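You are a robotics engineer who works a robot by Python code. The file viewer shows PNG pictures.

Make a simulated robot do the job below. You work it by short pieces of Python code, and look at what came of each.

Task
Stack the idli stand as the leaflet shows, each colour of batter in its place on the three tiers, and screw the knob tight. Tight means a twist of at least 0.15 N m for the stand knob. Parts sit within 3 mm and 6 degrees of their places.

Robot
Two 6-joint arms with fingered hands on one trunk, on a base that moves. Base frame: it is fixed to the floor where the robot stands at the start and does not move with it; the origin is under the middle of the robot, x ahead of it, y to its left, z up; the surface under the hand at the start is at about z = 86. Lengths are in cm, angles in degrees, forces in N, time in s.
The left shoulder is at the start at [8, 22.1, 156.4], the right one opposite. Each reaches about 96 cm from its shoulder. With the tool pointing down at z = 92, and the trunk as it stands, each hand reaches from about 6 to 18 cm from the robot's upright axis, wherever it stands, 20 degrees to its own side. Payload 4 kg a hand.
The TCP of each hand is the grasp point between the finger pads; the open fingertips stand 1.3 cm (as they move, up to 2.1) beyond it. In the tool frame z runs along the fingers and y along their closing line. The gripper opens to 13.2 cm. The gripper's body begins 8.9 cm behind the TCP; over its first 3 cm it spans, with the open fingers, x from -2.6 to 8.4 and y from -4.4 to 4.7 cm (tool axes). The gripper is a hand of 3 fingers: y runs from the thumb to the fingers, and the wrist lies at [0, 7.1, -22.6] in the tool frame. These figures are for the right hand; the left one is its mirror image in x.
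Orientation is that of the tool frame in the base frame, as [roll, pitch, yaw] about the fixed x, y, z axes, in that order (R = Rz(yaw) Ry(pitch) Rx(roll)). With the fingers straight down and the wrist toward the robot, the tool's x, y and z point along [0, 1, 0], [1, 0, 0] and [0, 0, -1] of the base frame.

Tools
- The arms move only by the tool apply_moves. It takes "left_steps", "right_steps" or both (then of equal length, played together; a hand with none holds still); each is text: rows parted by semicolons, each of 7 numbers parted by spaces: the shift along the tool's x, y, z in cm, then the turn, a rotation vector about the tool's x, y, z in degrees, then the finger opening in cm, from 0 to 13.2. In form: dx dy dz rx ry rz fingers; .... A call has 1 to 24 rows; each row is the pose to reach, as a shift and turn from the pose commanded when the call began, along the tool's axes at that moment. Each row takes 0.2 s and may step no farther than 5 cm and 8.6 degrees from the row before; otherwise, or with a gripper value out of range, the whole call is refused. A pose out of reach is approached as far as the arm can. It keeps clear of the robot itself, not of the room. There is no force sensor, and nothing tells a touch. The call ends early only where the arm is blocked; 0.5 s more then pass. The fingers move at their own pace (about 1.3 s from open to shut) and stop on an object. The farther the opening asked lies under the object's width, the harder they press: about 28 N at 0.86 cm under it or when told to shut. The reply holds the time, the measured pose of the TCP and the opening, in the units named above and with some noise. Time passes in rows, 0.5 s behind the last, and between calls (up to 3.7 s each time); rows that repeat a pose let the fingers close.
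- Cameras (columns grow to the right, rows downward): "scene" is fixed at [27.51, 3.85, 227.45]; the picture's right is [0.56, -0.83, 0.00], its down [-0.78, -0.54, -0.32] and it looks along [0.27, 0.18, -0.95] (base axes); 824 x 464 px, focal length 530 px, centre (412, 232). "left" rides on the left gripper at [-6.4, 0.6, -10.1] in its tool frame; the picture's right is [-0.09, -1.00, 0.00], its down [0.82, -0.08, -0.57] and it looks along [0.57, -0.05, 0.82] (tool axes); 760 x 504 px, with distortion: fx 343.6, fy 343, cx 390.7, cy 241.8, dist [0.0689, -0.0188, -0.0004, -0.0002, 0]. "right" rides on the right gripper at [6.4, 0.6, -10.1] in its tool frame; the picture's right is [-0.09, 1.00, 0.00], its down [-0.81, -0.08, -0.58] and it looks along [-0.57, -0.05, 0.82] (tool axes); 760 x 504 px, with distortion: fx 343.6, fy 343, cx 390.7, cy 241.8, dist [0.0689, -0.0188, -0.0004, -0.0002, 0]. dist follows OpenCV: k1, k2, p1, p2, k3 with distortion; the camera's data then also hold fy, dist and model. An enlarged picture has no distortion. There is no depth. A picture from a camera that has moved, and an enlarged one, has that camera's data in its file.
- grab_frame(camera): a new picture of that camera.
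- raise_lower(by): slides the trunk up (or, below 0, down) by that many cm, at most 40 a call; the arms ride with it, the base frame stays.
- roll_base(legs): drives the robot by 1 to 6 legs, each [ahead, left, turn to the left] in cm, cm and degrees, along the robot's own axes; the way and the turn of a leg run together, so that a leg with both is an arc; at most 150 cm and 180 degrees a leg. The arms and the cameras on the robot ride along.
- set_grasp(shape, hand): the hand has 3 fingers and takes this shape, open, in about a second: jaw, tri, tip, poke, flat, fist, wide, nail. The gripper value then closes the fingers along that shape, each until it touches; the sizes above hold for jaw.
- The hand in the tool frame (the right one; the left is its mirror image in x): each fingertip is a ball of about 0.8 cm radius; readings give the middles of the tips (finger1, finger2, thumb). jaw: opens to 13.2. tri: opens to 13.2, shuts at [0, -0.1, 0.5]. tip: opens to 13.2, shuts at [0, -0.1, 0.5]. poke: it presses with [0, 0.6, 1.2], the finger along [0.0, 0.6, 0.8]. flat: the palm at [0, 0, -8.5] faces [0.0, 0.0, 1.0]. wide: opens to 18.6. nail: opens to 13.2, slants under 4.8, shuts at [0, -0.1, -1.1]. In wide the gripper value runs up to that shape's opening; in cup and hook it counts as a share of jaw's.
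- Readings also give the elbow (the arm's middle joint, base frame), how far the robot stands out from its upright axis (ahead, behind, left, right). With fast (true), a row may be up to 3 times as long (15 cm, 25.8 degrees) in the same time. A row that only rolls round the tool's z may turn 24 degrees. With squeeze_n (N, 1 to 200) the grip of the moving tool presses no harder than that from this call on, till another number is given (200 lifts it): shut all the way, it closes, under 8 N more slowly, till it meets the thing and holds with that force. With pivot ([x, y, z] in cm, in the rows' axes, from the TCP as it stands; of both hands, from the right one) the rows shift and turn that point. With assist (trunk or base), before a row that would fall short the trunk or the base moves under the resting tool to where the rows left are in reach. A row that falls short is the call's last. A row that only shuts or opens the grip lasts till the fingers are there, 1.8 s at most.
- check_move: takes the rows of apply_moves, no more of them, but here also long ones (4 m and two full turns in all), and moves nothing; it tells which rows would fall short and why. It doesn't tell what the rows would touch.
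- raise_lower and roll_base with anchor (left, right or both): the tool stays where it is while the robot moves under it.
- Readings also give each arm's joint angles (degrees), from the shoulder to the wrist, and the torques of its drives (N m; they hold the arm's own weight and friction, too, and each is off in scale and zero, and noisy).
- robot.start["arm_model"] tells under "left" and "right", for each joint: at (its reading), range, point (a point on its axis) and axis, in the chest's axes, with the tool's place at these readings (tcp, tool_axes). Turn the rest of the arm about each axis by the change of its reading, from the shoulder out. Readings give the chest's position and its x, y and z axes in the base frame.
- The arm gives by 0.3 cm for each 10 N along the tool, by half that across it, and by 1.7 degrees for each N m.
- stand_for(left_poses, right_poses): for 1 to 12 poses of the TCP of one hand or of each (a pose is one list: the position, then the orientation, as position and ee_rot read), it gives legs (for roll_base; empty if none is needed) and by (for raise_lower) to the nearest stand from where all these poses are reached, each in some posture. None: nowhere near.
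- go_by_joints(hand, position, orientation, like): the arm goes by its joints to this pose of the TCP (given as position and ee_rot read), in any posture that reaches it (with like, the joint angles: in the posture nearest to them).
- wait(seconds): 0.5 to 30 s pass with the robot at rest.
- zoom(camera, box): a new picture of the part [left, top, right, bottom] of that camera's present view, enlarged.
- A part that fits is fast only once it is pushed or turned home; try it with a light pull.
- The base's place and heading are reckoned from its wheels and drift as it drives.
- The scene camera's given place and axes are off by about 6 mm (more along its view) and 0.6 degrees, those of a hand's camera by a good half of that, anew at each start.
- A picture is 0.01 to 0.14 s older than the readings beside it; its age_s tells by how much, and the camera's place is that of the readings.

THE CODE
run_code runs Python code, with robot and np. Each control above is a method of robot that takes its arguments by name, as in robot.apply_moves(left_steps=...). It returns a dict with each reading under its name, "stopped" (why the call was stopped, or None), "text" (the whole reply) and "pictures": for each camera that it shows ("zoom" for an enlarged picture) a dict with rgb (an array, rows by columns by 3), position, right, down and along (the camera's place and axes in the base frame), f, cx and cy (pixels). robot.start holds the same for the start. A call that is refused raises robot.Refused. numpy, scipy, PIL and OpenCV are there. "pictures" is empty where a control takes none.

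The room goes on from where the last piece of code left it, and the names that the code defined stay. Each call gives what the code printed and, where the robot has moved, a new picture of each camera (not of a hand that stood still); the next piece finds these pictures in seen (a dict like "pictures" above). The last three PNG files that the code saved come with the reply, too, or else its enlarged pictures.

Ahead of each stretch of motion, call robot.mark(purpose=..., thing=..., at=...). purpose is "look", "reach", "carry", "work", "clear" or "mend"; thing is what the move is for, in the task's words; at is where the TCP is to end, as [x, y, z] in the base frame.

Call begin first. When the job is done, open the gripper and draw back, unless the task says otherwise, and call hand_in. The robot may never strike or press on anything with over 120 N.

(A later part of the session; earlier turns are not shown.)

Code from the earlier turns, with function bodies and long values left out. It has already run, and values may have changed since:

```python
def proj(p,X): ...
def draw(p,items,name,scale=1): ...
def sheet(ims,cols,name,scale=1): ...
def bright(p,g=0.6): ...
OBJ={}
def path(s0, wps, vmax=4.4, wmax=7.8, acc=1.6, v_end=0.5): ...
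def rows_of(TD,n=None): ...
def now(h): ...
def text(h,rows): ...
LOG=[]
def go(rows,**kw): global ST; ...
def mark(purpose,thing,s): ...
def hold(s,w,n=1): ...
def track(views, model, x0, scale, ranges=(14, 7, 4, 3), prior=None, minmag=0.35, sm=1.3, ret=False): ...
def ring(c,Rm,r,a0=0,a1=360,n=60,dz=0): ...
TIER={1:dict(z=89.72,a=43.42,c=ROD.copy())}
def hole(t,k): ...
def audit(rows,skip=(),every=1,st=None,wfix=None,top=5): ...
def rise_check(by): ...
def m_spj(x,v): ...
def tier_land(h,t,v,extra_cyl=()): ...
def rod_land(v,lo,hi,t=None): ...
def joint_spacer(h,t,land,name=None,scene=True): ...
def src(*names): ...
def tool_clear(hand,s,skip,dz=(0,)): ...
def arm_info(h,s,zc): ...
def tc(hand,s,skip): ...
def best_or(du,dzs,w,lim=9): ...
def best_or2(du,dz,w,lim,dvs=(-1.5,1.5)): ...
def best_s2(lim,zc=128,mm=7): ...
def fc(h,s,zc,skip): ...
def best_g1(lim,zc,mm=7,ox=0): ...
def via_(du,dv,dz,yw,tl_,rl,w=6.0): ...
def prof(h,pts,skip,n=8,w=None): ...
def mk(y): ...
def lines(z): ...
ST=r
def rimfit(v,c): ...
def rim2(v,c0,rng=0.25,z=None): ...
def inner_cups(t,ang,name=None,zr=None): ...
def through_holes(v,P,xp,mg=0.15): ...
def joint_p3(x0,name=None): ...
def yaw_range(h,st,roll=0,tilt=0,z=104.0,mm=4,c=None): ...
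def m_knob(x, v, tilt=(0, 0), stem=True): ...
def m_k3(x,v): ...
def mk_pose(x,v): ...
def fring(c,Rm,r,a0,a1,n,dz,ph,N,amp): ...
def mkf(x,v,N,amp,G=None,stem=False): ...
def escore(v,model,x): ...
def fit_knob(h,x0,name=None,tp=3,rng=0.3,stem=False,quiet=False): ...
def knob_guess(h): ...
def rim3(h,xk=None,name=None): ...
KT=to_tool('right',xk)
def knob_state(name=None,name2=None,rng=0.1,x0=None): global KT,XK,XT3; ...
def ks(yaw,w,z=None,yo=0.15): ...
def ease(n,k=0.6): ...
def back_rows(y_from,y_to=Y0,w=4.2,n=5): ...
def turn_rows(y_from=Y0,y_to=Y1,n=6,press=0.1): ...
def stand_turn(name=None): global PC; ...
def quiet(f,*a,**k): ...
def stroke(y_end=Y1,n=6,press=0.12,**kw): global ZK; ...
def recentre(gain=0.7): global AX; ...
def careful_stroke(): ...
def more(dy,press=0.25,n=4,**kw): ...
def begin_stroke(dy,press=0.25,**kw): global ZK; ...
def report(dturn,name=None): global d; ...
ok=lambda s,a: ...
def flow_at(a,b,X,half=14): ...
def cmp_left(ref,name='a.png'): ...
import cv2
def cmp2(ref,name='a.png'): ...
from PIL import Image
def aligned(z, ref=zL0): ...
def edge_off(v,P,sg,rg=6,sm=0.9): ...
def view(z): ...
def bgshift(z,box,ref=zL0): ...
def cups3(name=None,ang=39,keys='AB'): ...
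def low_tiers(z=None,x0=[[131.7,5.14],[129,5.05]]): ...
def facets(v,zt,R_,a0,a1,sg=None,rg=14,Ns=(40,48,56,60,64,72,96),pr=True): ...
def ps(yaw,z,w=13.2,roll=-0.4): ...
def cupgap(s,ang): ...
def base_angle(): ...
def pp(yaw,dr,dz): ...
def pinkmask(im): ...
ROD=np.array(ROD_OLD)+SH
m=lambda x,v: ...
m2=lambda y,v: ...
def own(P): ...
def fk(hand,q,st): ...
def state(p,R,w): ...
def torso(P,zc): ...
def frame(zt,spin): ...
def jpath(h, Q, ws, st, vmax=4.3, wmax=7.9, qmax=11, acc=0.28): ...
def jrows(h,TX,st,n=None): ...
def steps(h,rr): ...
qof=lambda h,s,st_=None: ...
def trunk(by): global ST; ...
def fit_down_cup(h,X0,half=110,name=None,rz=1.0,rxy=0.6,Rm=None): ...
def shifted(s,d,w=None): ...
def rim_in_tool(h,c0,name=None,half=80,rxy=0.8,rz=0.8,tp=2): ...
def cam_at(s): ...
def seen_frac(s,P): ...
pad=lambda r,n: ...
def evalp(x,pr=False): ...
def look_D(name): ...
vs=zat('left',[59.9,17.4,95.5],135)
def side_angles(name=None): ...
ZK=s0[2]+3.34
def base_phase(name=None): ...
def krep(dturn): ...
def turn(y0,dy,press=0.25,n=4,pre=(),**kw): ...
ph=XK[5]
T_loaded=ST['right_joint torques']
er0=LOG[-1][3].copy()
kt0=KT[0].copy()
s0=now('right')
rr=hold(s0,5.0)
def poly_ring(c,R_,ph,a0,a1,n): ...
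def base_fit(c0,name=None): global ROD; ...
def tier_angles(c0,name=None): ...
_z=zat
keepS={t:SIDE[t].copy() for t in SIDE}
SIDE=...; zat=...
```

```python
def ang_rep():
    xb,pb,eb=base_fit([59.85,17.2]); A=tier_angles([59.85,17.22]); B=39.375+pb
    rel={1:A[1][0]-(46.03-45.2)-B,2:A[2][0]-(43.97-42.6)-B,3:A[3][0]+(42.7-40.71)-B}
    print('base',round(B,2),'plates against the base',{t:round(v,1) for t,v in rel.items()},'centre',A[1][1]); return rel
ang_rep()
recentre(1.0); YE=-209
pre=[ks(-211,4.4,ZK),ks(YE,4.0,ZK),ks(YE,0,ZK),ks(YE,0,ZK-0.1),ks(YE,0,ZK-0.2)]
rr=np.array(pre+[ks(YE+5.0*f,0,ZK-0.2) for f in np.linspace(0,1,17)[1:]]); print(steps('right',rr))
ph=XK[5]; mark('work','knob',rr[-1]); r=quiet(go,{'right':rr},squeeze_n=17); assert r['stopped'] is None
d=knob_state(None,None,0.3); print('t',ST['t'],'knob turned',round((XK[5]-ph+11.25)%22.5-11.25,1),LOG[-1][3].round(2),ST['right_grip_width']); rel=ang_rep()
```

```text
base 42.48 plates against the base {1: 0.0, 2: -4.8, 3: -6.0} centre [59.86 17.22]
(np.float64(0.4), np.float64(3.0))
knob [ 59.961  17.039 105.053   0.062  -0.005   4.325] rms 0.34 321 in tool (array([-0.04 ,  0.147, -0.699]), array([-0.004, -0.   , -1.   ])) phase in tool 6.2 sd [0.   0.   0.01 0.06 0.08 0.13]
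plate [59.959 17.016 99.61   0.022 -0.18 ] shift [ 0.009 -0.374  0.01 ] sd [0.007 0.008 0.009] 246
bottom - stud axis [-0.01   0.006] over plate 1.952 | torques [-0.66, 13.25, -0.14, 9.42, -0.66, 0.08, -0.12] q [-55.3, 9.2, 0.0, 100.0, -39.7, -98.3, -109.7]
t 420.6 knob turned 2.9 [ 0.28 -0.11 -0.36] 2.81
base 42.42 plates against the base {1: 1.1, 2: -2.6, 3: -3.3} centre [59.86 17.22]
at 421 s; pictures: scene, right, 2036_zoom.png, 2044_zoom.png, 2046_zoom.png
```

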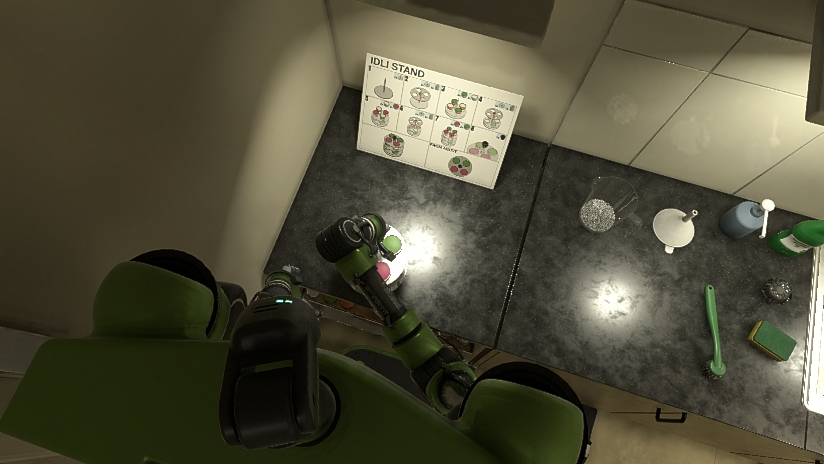

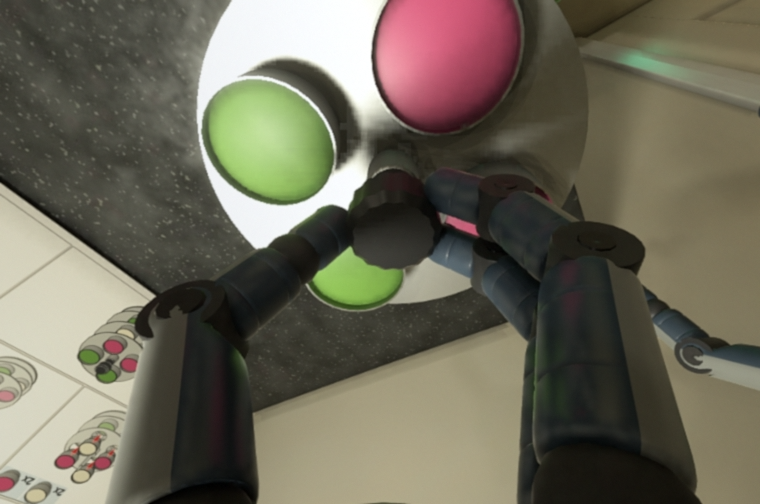

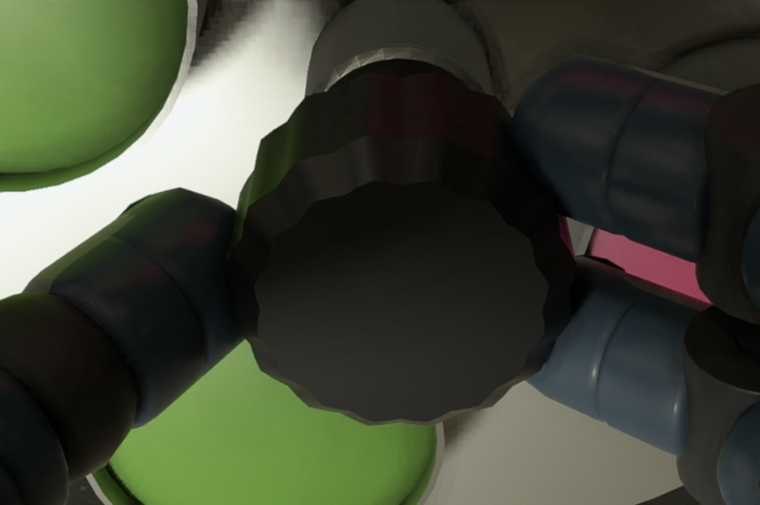

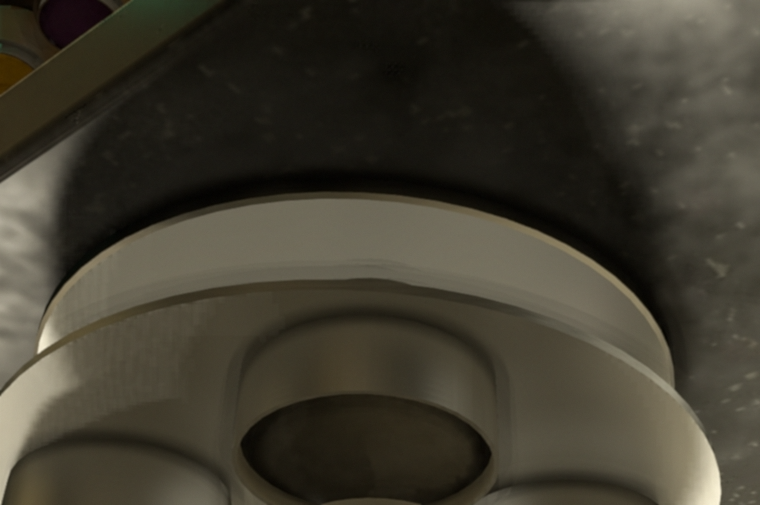

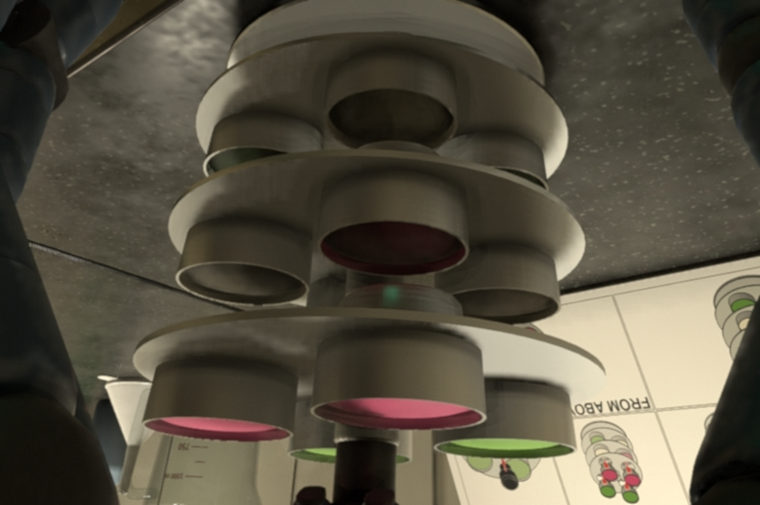

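```python
y0=now('right')[3]; rr=np.array([ks(y0+6.3*f,0,ZK-0.2) for f in np.linspace(0,1,20)[1:]])
ph=XK[5]; mark('work','knob',rr[-1]); r=quiet(go,{'right':rr}); assert r['stopped'] is None
d=knob_state(None,None,0.3); print('t',ST['t'],'knob turned',round((XK[5]-ph+11.25)%22.5-11.25,1),LOG[-1][3].round(2),ST['right_grip_width']); rel=ang_rep()
```

```text
knob [ 59.907  17.207 105.052   0.089  -0.162  10.208] rms 0.33 315 in tool (array([-0.041,  0.163, -0.71 ]), array([-0.003,  0.003, -1.   ])) phase in tool 5.9 sd [0.   0.   0.01 0.06 0.09 0.13]
plate [59.929 17.188 99.614  0.029 -0.226] shift [-0.021 -0.202  0.014] sd [0.01  0.008 0.008] 258
bottom - stud axis [-0.024  0.004] over plate 1.949 | torques [-0.61, 12.94, 0.16, 9.66, -0.88, 0.32, -0.03] q [-55.0, 8.2, 0.0, 101.4, -38.1, -94.6, -114.7]
t 424.5 knob turned 5.9 [ 0.28 -0.07 -0.47] 2.81
base 42.58 plates against the base {1: 2.8, 2: 1.4, 3: 1.7} centre [59.83 17.22]
at 424 s; pictures: scene, right, 2052_zoom.png, 2060_zoom.png, 2062_zoom.png
```

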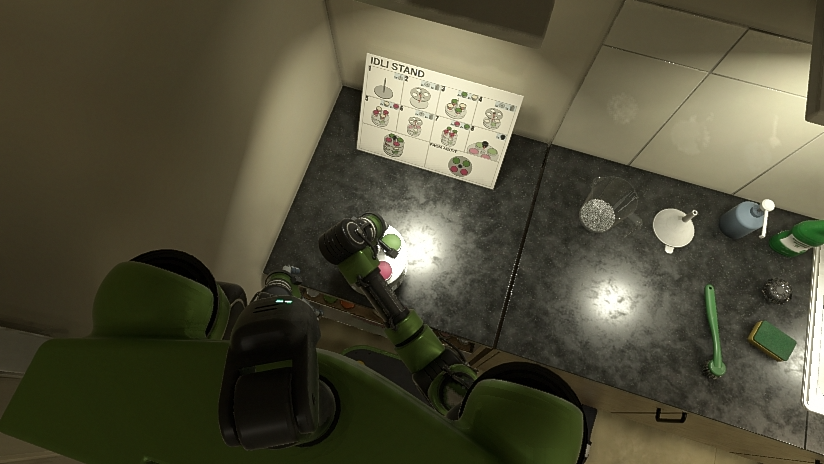

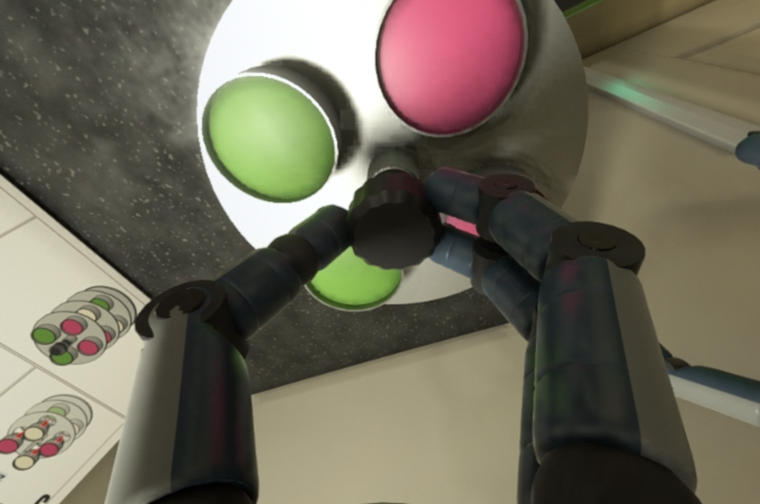

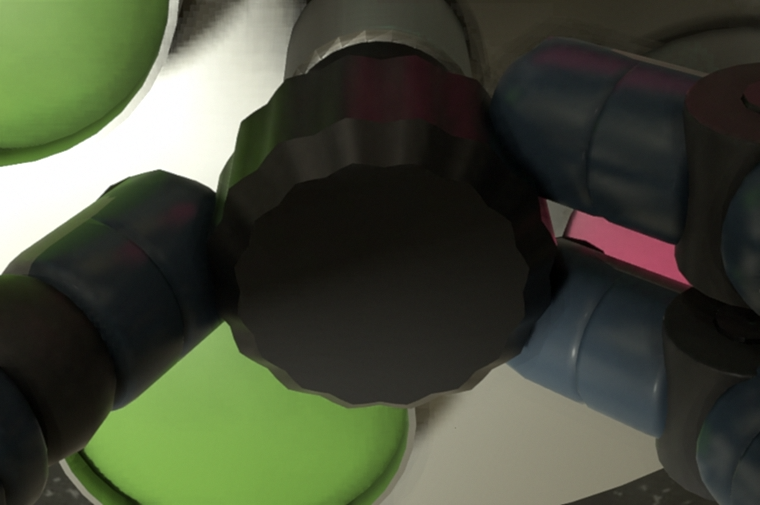

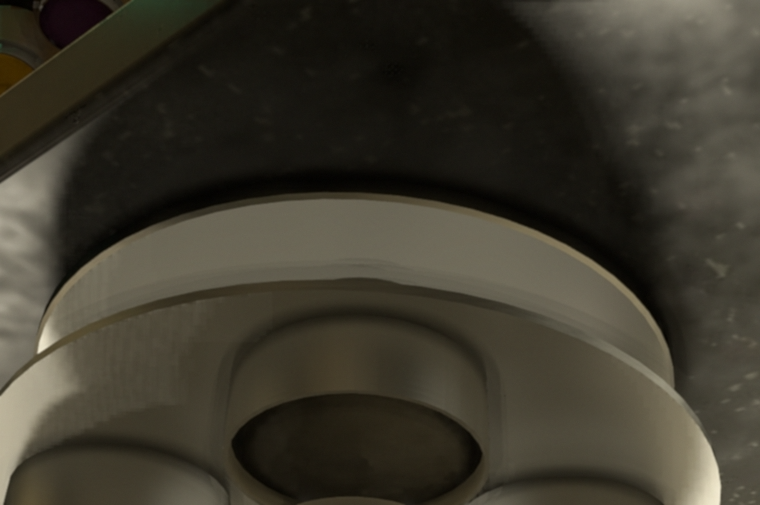

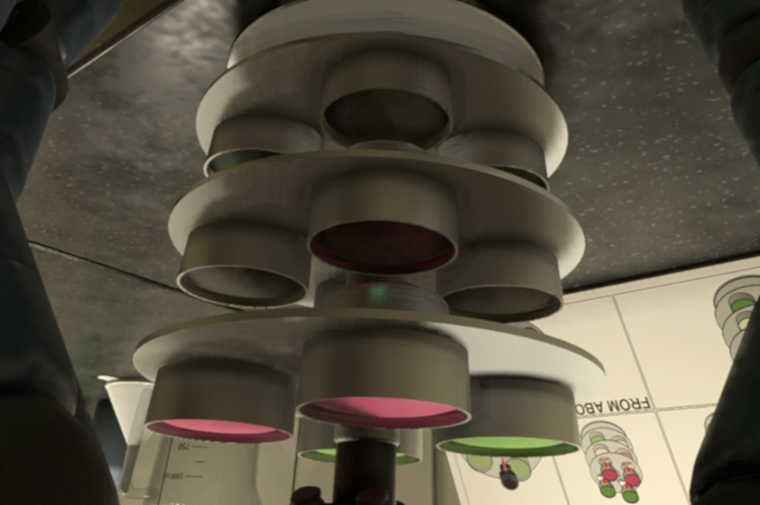

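```python
y0=now('right')[3]; rr=np.array([ks(y0-17.5*f,0,ZK-0.25) for f in ease(4,0.3)])
ph=XK[5]; mark('work','knob',rr[-1]); r=quiet(go,{'right':rr}); assert r['stopped'] is None
d=knob_state('a.png',None,0.3); print('t',ST['t'],'knob turned',round((XK[5]-ph+19)%22.5-19,1),LOG[-1][3].round(2),ST['right_grip_width']); rel=ang_rep()
T_loaded=ST['right_joint torques']; er0=LOG[-1][3].copy(); ph=XK[5]
```

```text
knob [ 59.977  17.107 105.016  -0.056   0.029   0.606] rms 0.38 301 in tool (array([-0.025,  0.149, -0.728]), array([-0.002, -0.001, -1.   ])) phase in tool 12.6 sd [0.   0.   0.01 0.07 0.08 0.14]
plate [59.971 17.073 99.563  0.011 -0.169] shift [ 0.021 -0.317 -0.037] sd [0.009 0.009 0.01 ] 233
bottom - stud axis [-0.007  0.01 ] over plate 1.962 | torques [-0.26, 12.78, -1.1, 8.15, -1.03, -0.55, 0.36] q [-55.4, 11.1, 0.0, 97.5, -41.5, -104.2, -101.9]
t 425.7 knob turned -9.6 [ 0.01 -0.09  0.69] 2.81
base 42.48 plates against the base {1: 2.6, 2: 0.7, 3: 0.9} centre [59.84 17.23]
at 426 s; pictures: scene, right, a.png
```

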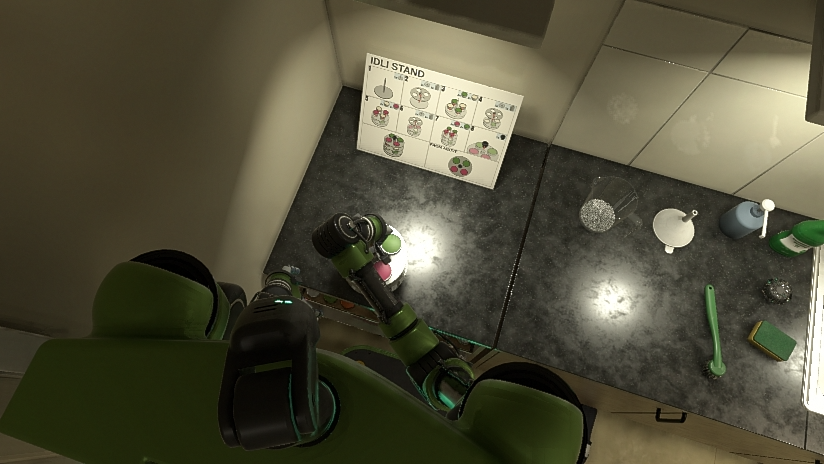

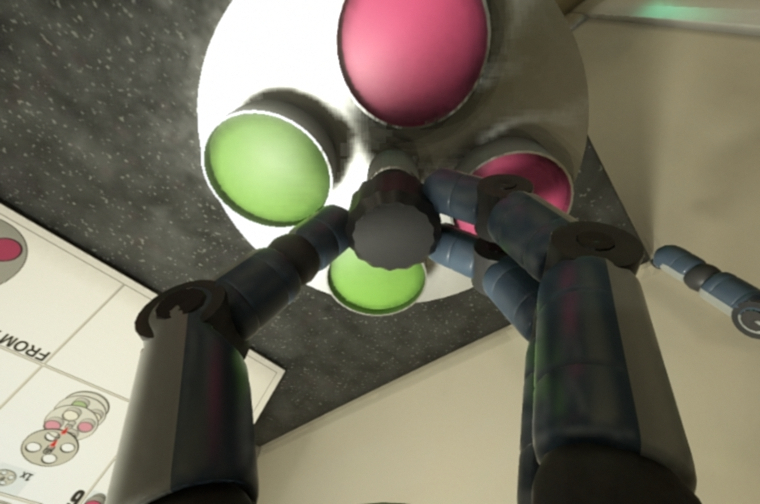

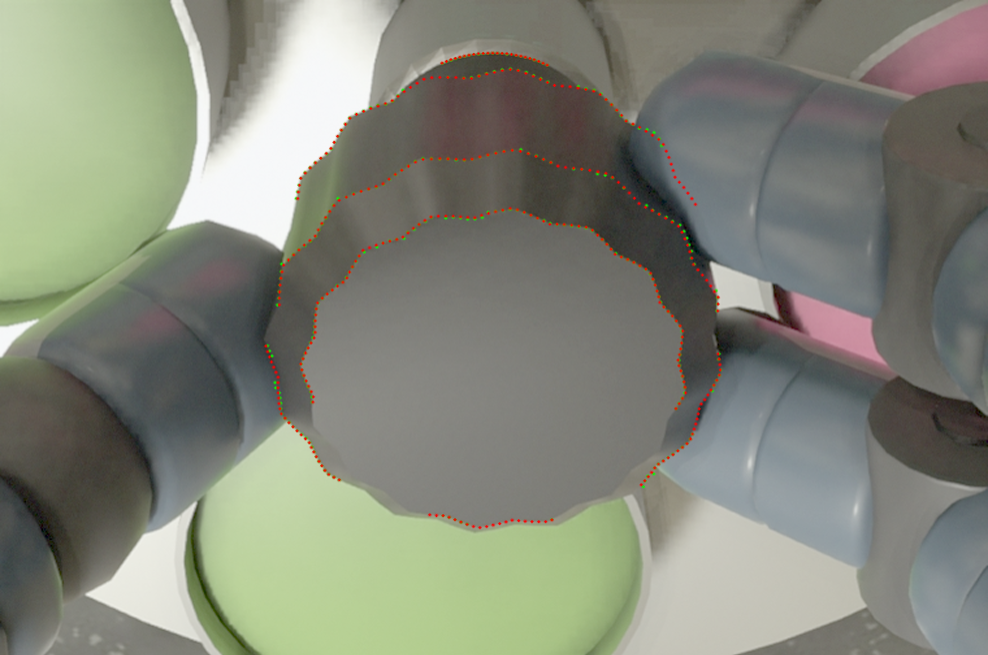

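```python
s0=now('right'); so=hold(s0,5.4)[0]
sE=np.array([52,-3,113,-185,0,0,7.0])
rr=np.vstack([so,rows_of(path(so,[(ks(-206,6.0,ZK+5.0),2.0,2.0),(sE,3.8,0)]))])
OBJ['knob']=[(np.r_[59.9,17.2,105.1],1.72,101.6,105.15)]
audit({'right':rr[2:]}); print(steps('right',rr)); print(rr.round(1)); r=robot.check_move(right_steps=text('right',rr)); print(r['text'][:200]); assert r['text'].startswith('every row')
mark('clear','knob',rr[-1]); r=go({'right':rr}); print(ST['right_joint torques'])
```

```text
right 9 rows; joint margin (1.1, 8, array([ -41.,  -21.,    0.,  146.,  -28.,  -95., -143.])) max step 8.0 
    [(1.65, 'knob', 'tip', 0), (4.01, 'rod', 'tip', 0), (4.98, 'c3B', 'tip', 0), (4.98, 'c3D', 'tip', 0), (6.94, 'tier3', 'tip', 1)]
(np.float64(3.57), np.float64(4.15))
[[  60.7   17.4  104.4 -215.2    0.     0.     5.4]
 [  60.7   17.4  105.8 -212.8    0.     0.     5.6]
 [  60.7   17.4  107.6 -209.5    0.     0.     5.8]
 [  60.4   16.5  109.6 -205.4    0.     0.     6. ]
 [  59.    13.4  110.3 -201.9    0.     0.     6.2]
 [  57.6   10.1  110.8 -198.5    0.     0.     6.4]
 [  56.2    6.9  111.4 -195.2    0.     0.     6.5]
 [  54.9    3.6  111.9 -191.8    0.     0.     6.7]
 [  53.5    0.4  112.4 -188.5    0.     0.     6.8]
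 [  52.5   -1.9  112.8 -186.1    0.     0.     6.9]
 [  52.    -3.   113.  -185.     0.     0.     7. ]]
every row is in reach
right fingertips at the last pose, as now bent (base frame): [[48.3, 9.8, 112.3], [47.9, 12.1, 112.3], [52.2, 11.8, 112.5]]
right t 430.0 at [ 51.468  -3.596 112.701] [174.957  -0.332   0.314] err [-0.532 -0.596 -0.299] [ 0.303 -0.342 -0.044] grip 6.81 [[1.18, 4.22, 0.51], [-1.17, 4.22, 0.54], [-0.03, -4.27, 0.33]] chest 155.63
[-1.32, 3.53, 0.04, 8.59, -0.26, 0.53, 0.33]
at 430 s; pictures: scene, right
```

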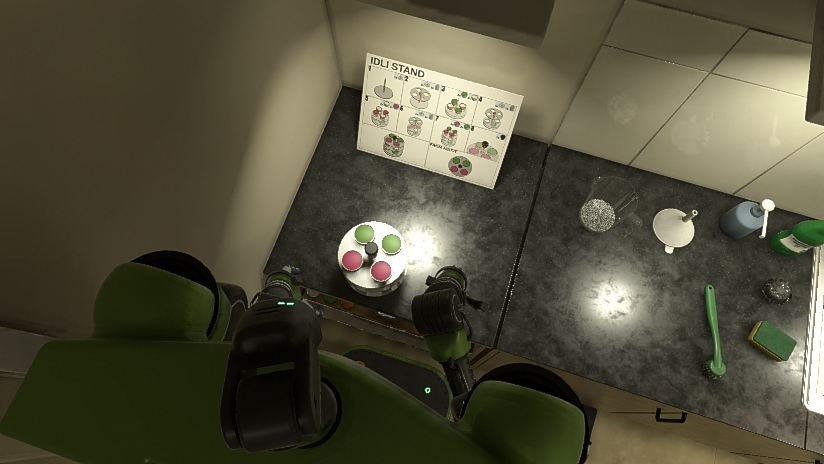

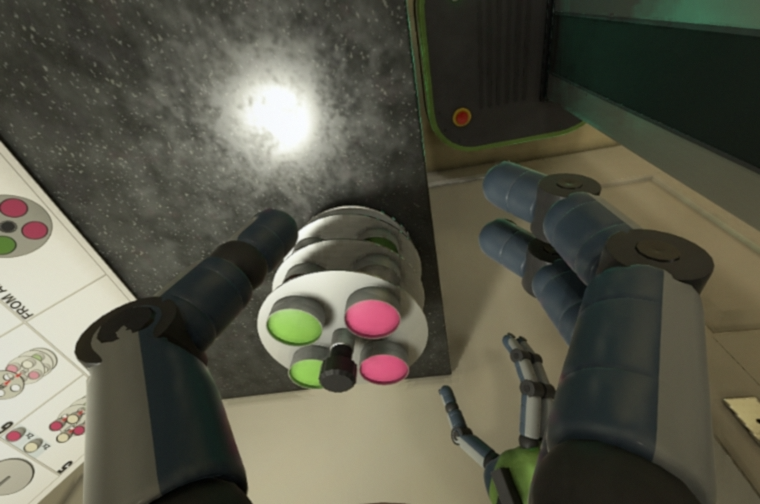

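```python
TIER[3]['c']=np.array([59.85,17.2]); TIER[3]['a']=43.4
res3=inner_cups(3,43.4,None); rel=ang_rep()
v1=zat('scene',[59.9,17.2,98],48); v2=zat('right',[59.9,17.2,95],108); v3=zat('left',[59.9,17.4,96],140)
sheet([cv2.resize(bright(v1,0.7)['rgb'],(900,506)),cv2.resize(np.rot90(bright(v2,0.5)['rgb'],2),(900,598))[46:552],cv2.resize(np.rot90(bright(v3,0.55)['rgb'],2),(900,598))[:506],cv2.resize(bright(zat('scene',[99,13,99],62),0.9)['rgb'],(900,506))],2,'a.png')
Image.fromarray(cv2.resize(np.rot90(bright(v2,0.45)['rgb'],2),None,fx=2,fy=2,interpolation=cv2.INTER_CUBIC)).save('b.png')
```

```text
scene tier [59.853 17.162 99.68   0.049 -0.105 42.295] rms 0.14 280
A -1 off [ 0.116 -0.212] R 2.537 rms 0.14 117 r 5.235 ang 40.9
B -1 off [-0.025  0.007] R 2.535 rms 0.14 123 r 5.272 ang 43.2
C -1 off [ 0.039 -0.041] R 2.535 rms 0.12 123 r 5.298 ang 44.0
D -1 off [0.193 0.15 ] R 2.539 rms 0.12 123 r 5.277 ang 40.8
base 42.73 plates against the base {1: 2.0, 2: -0.2, 3: 1.3} centre [59.97 17.29]
at 430 s; pictures: a.png, b.png
```

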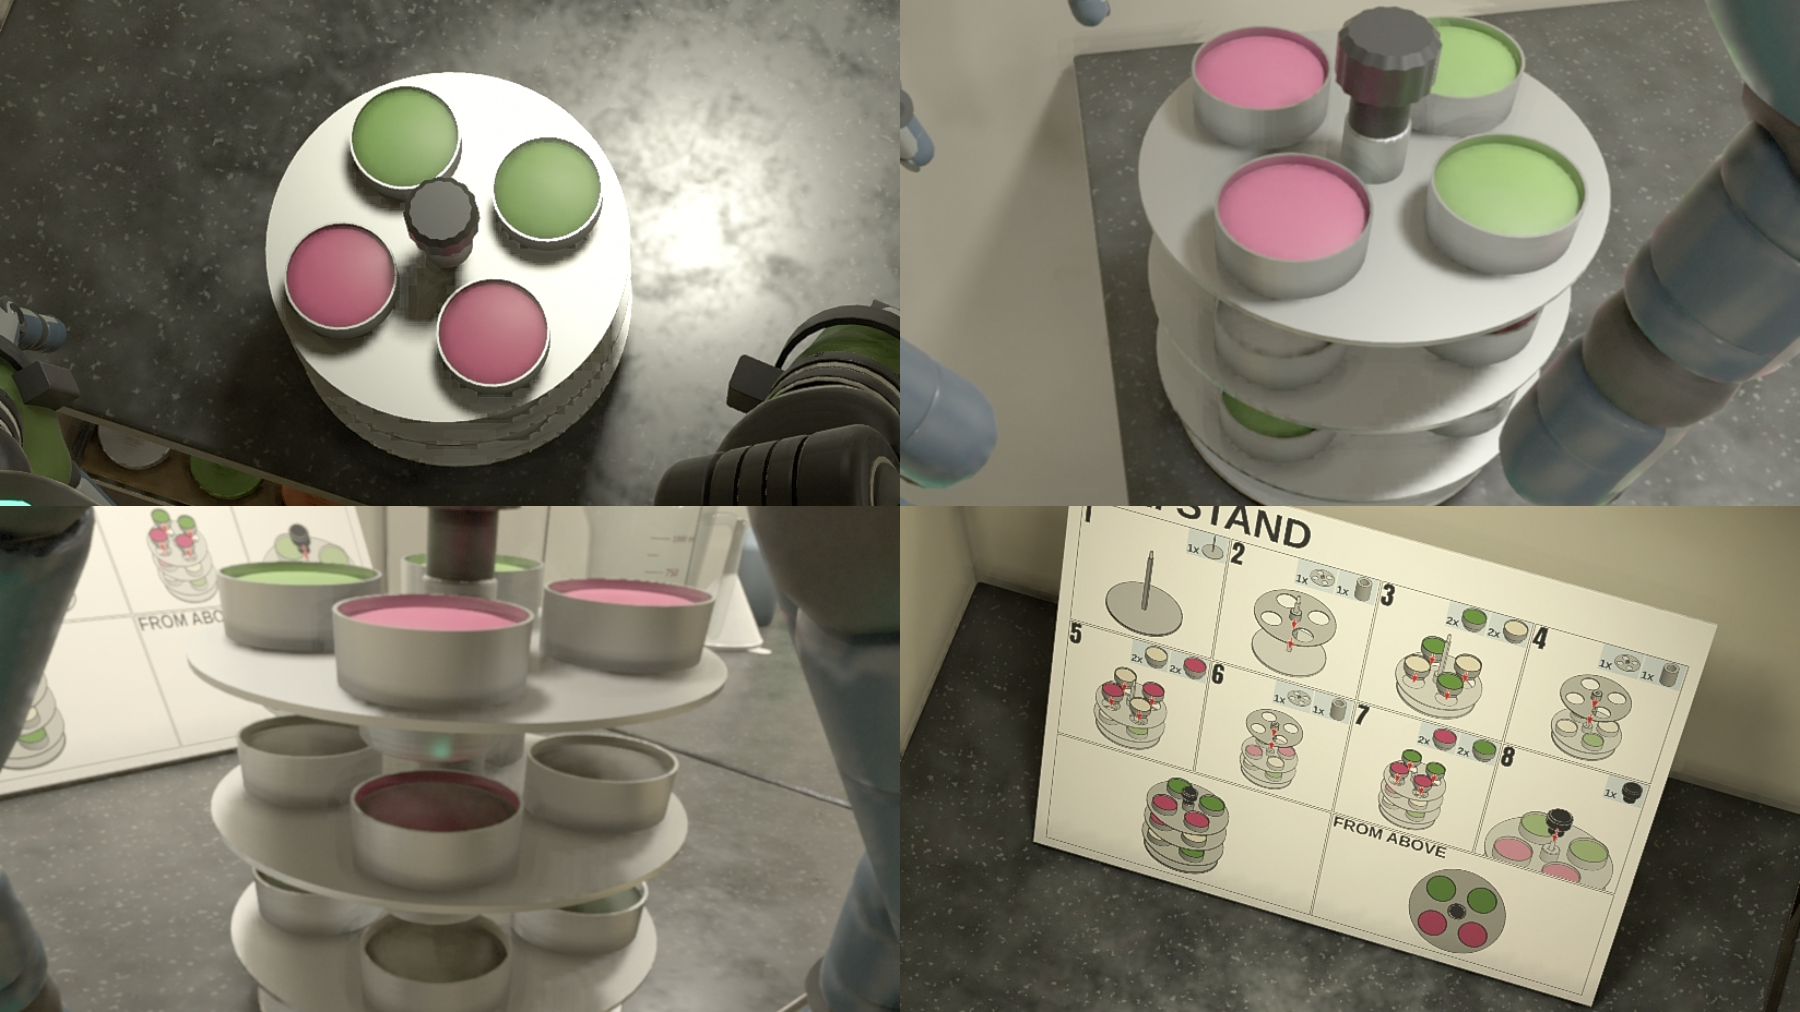

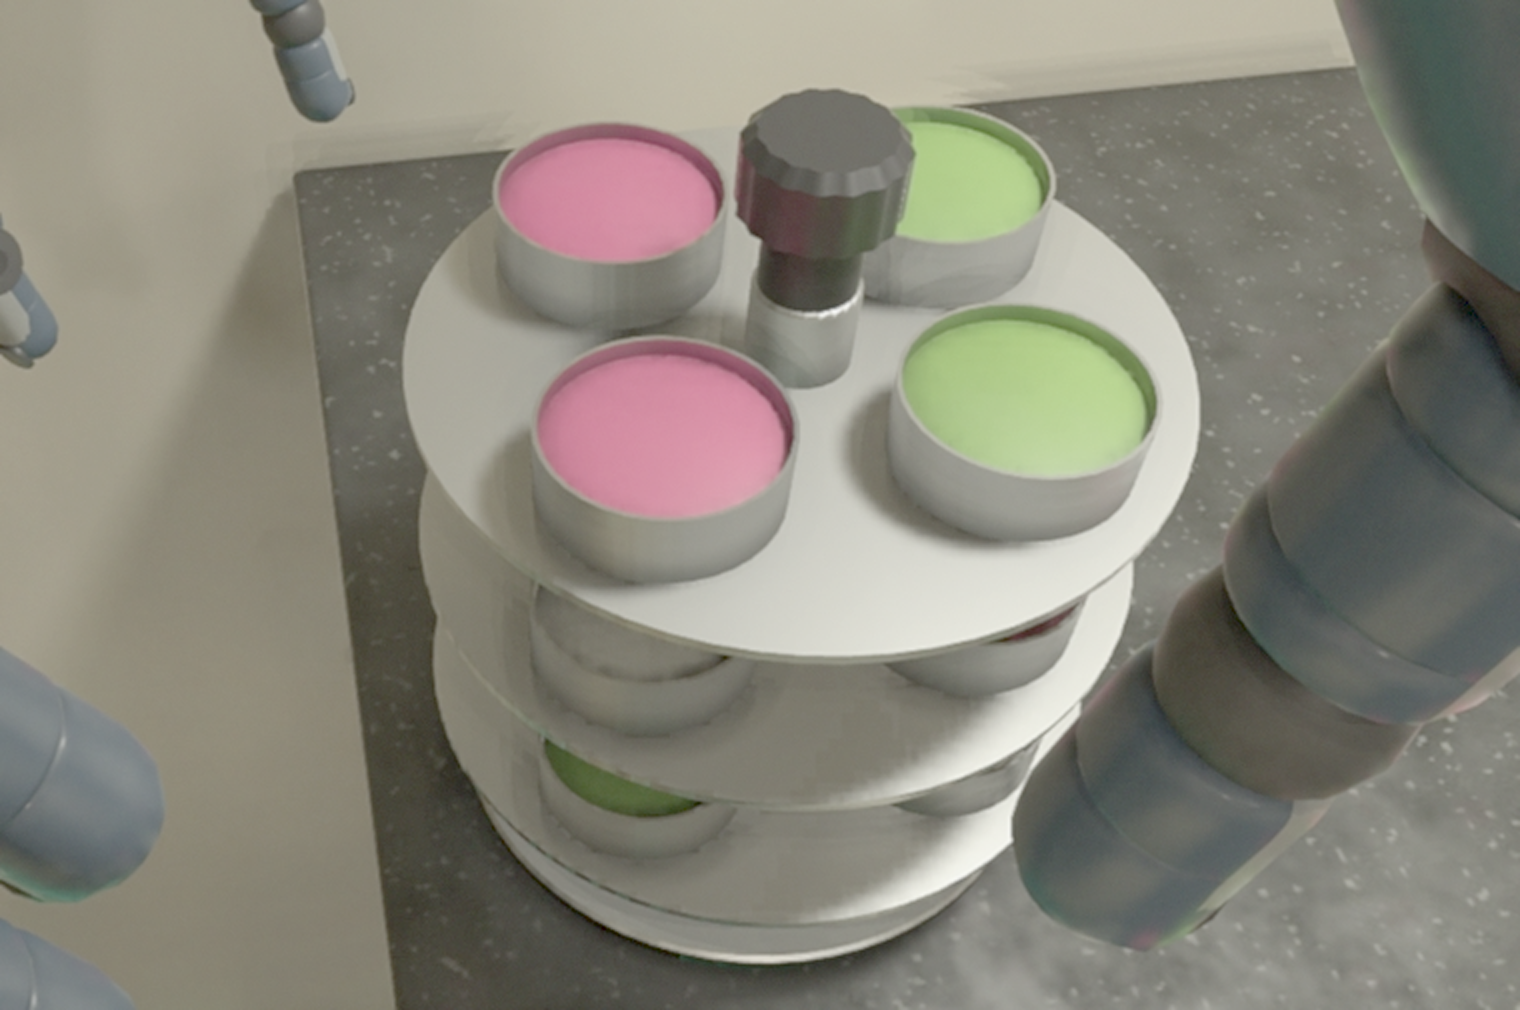

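Request:
hand_in()

```text
Handed in.
```

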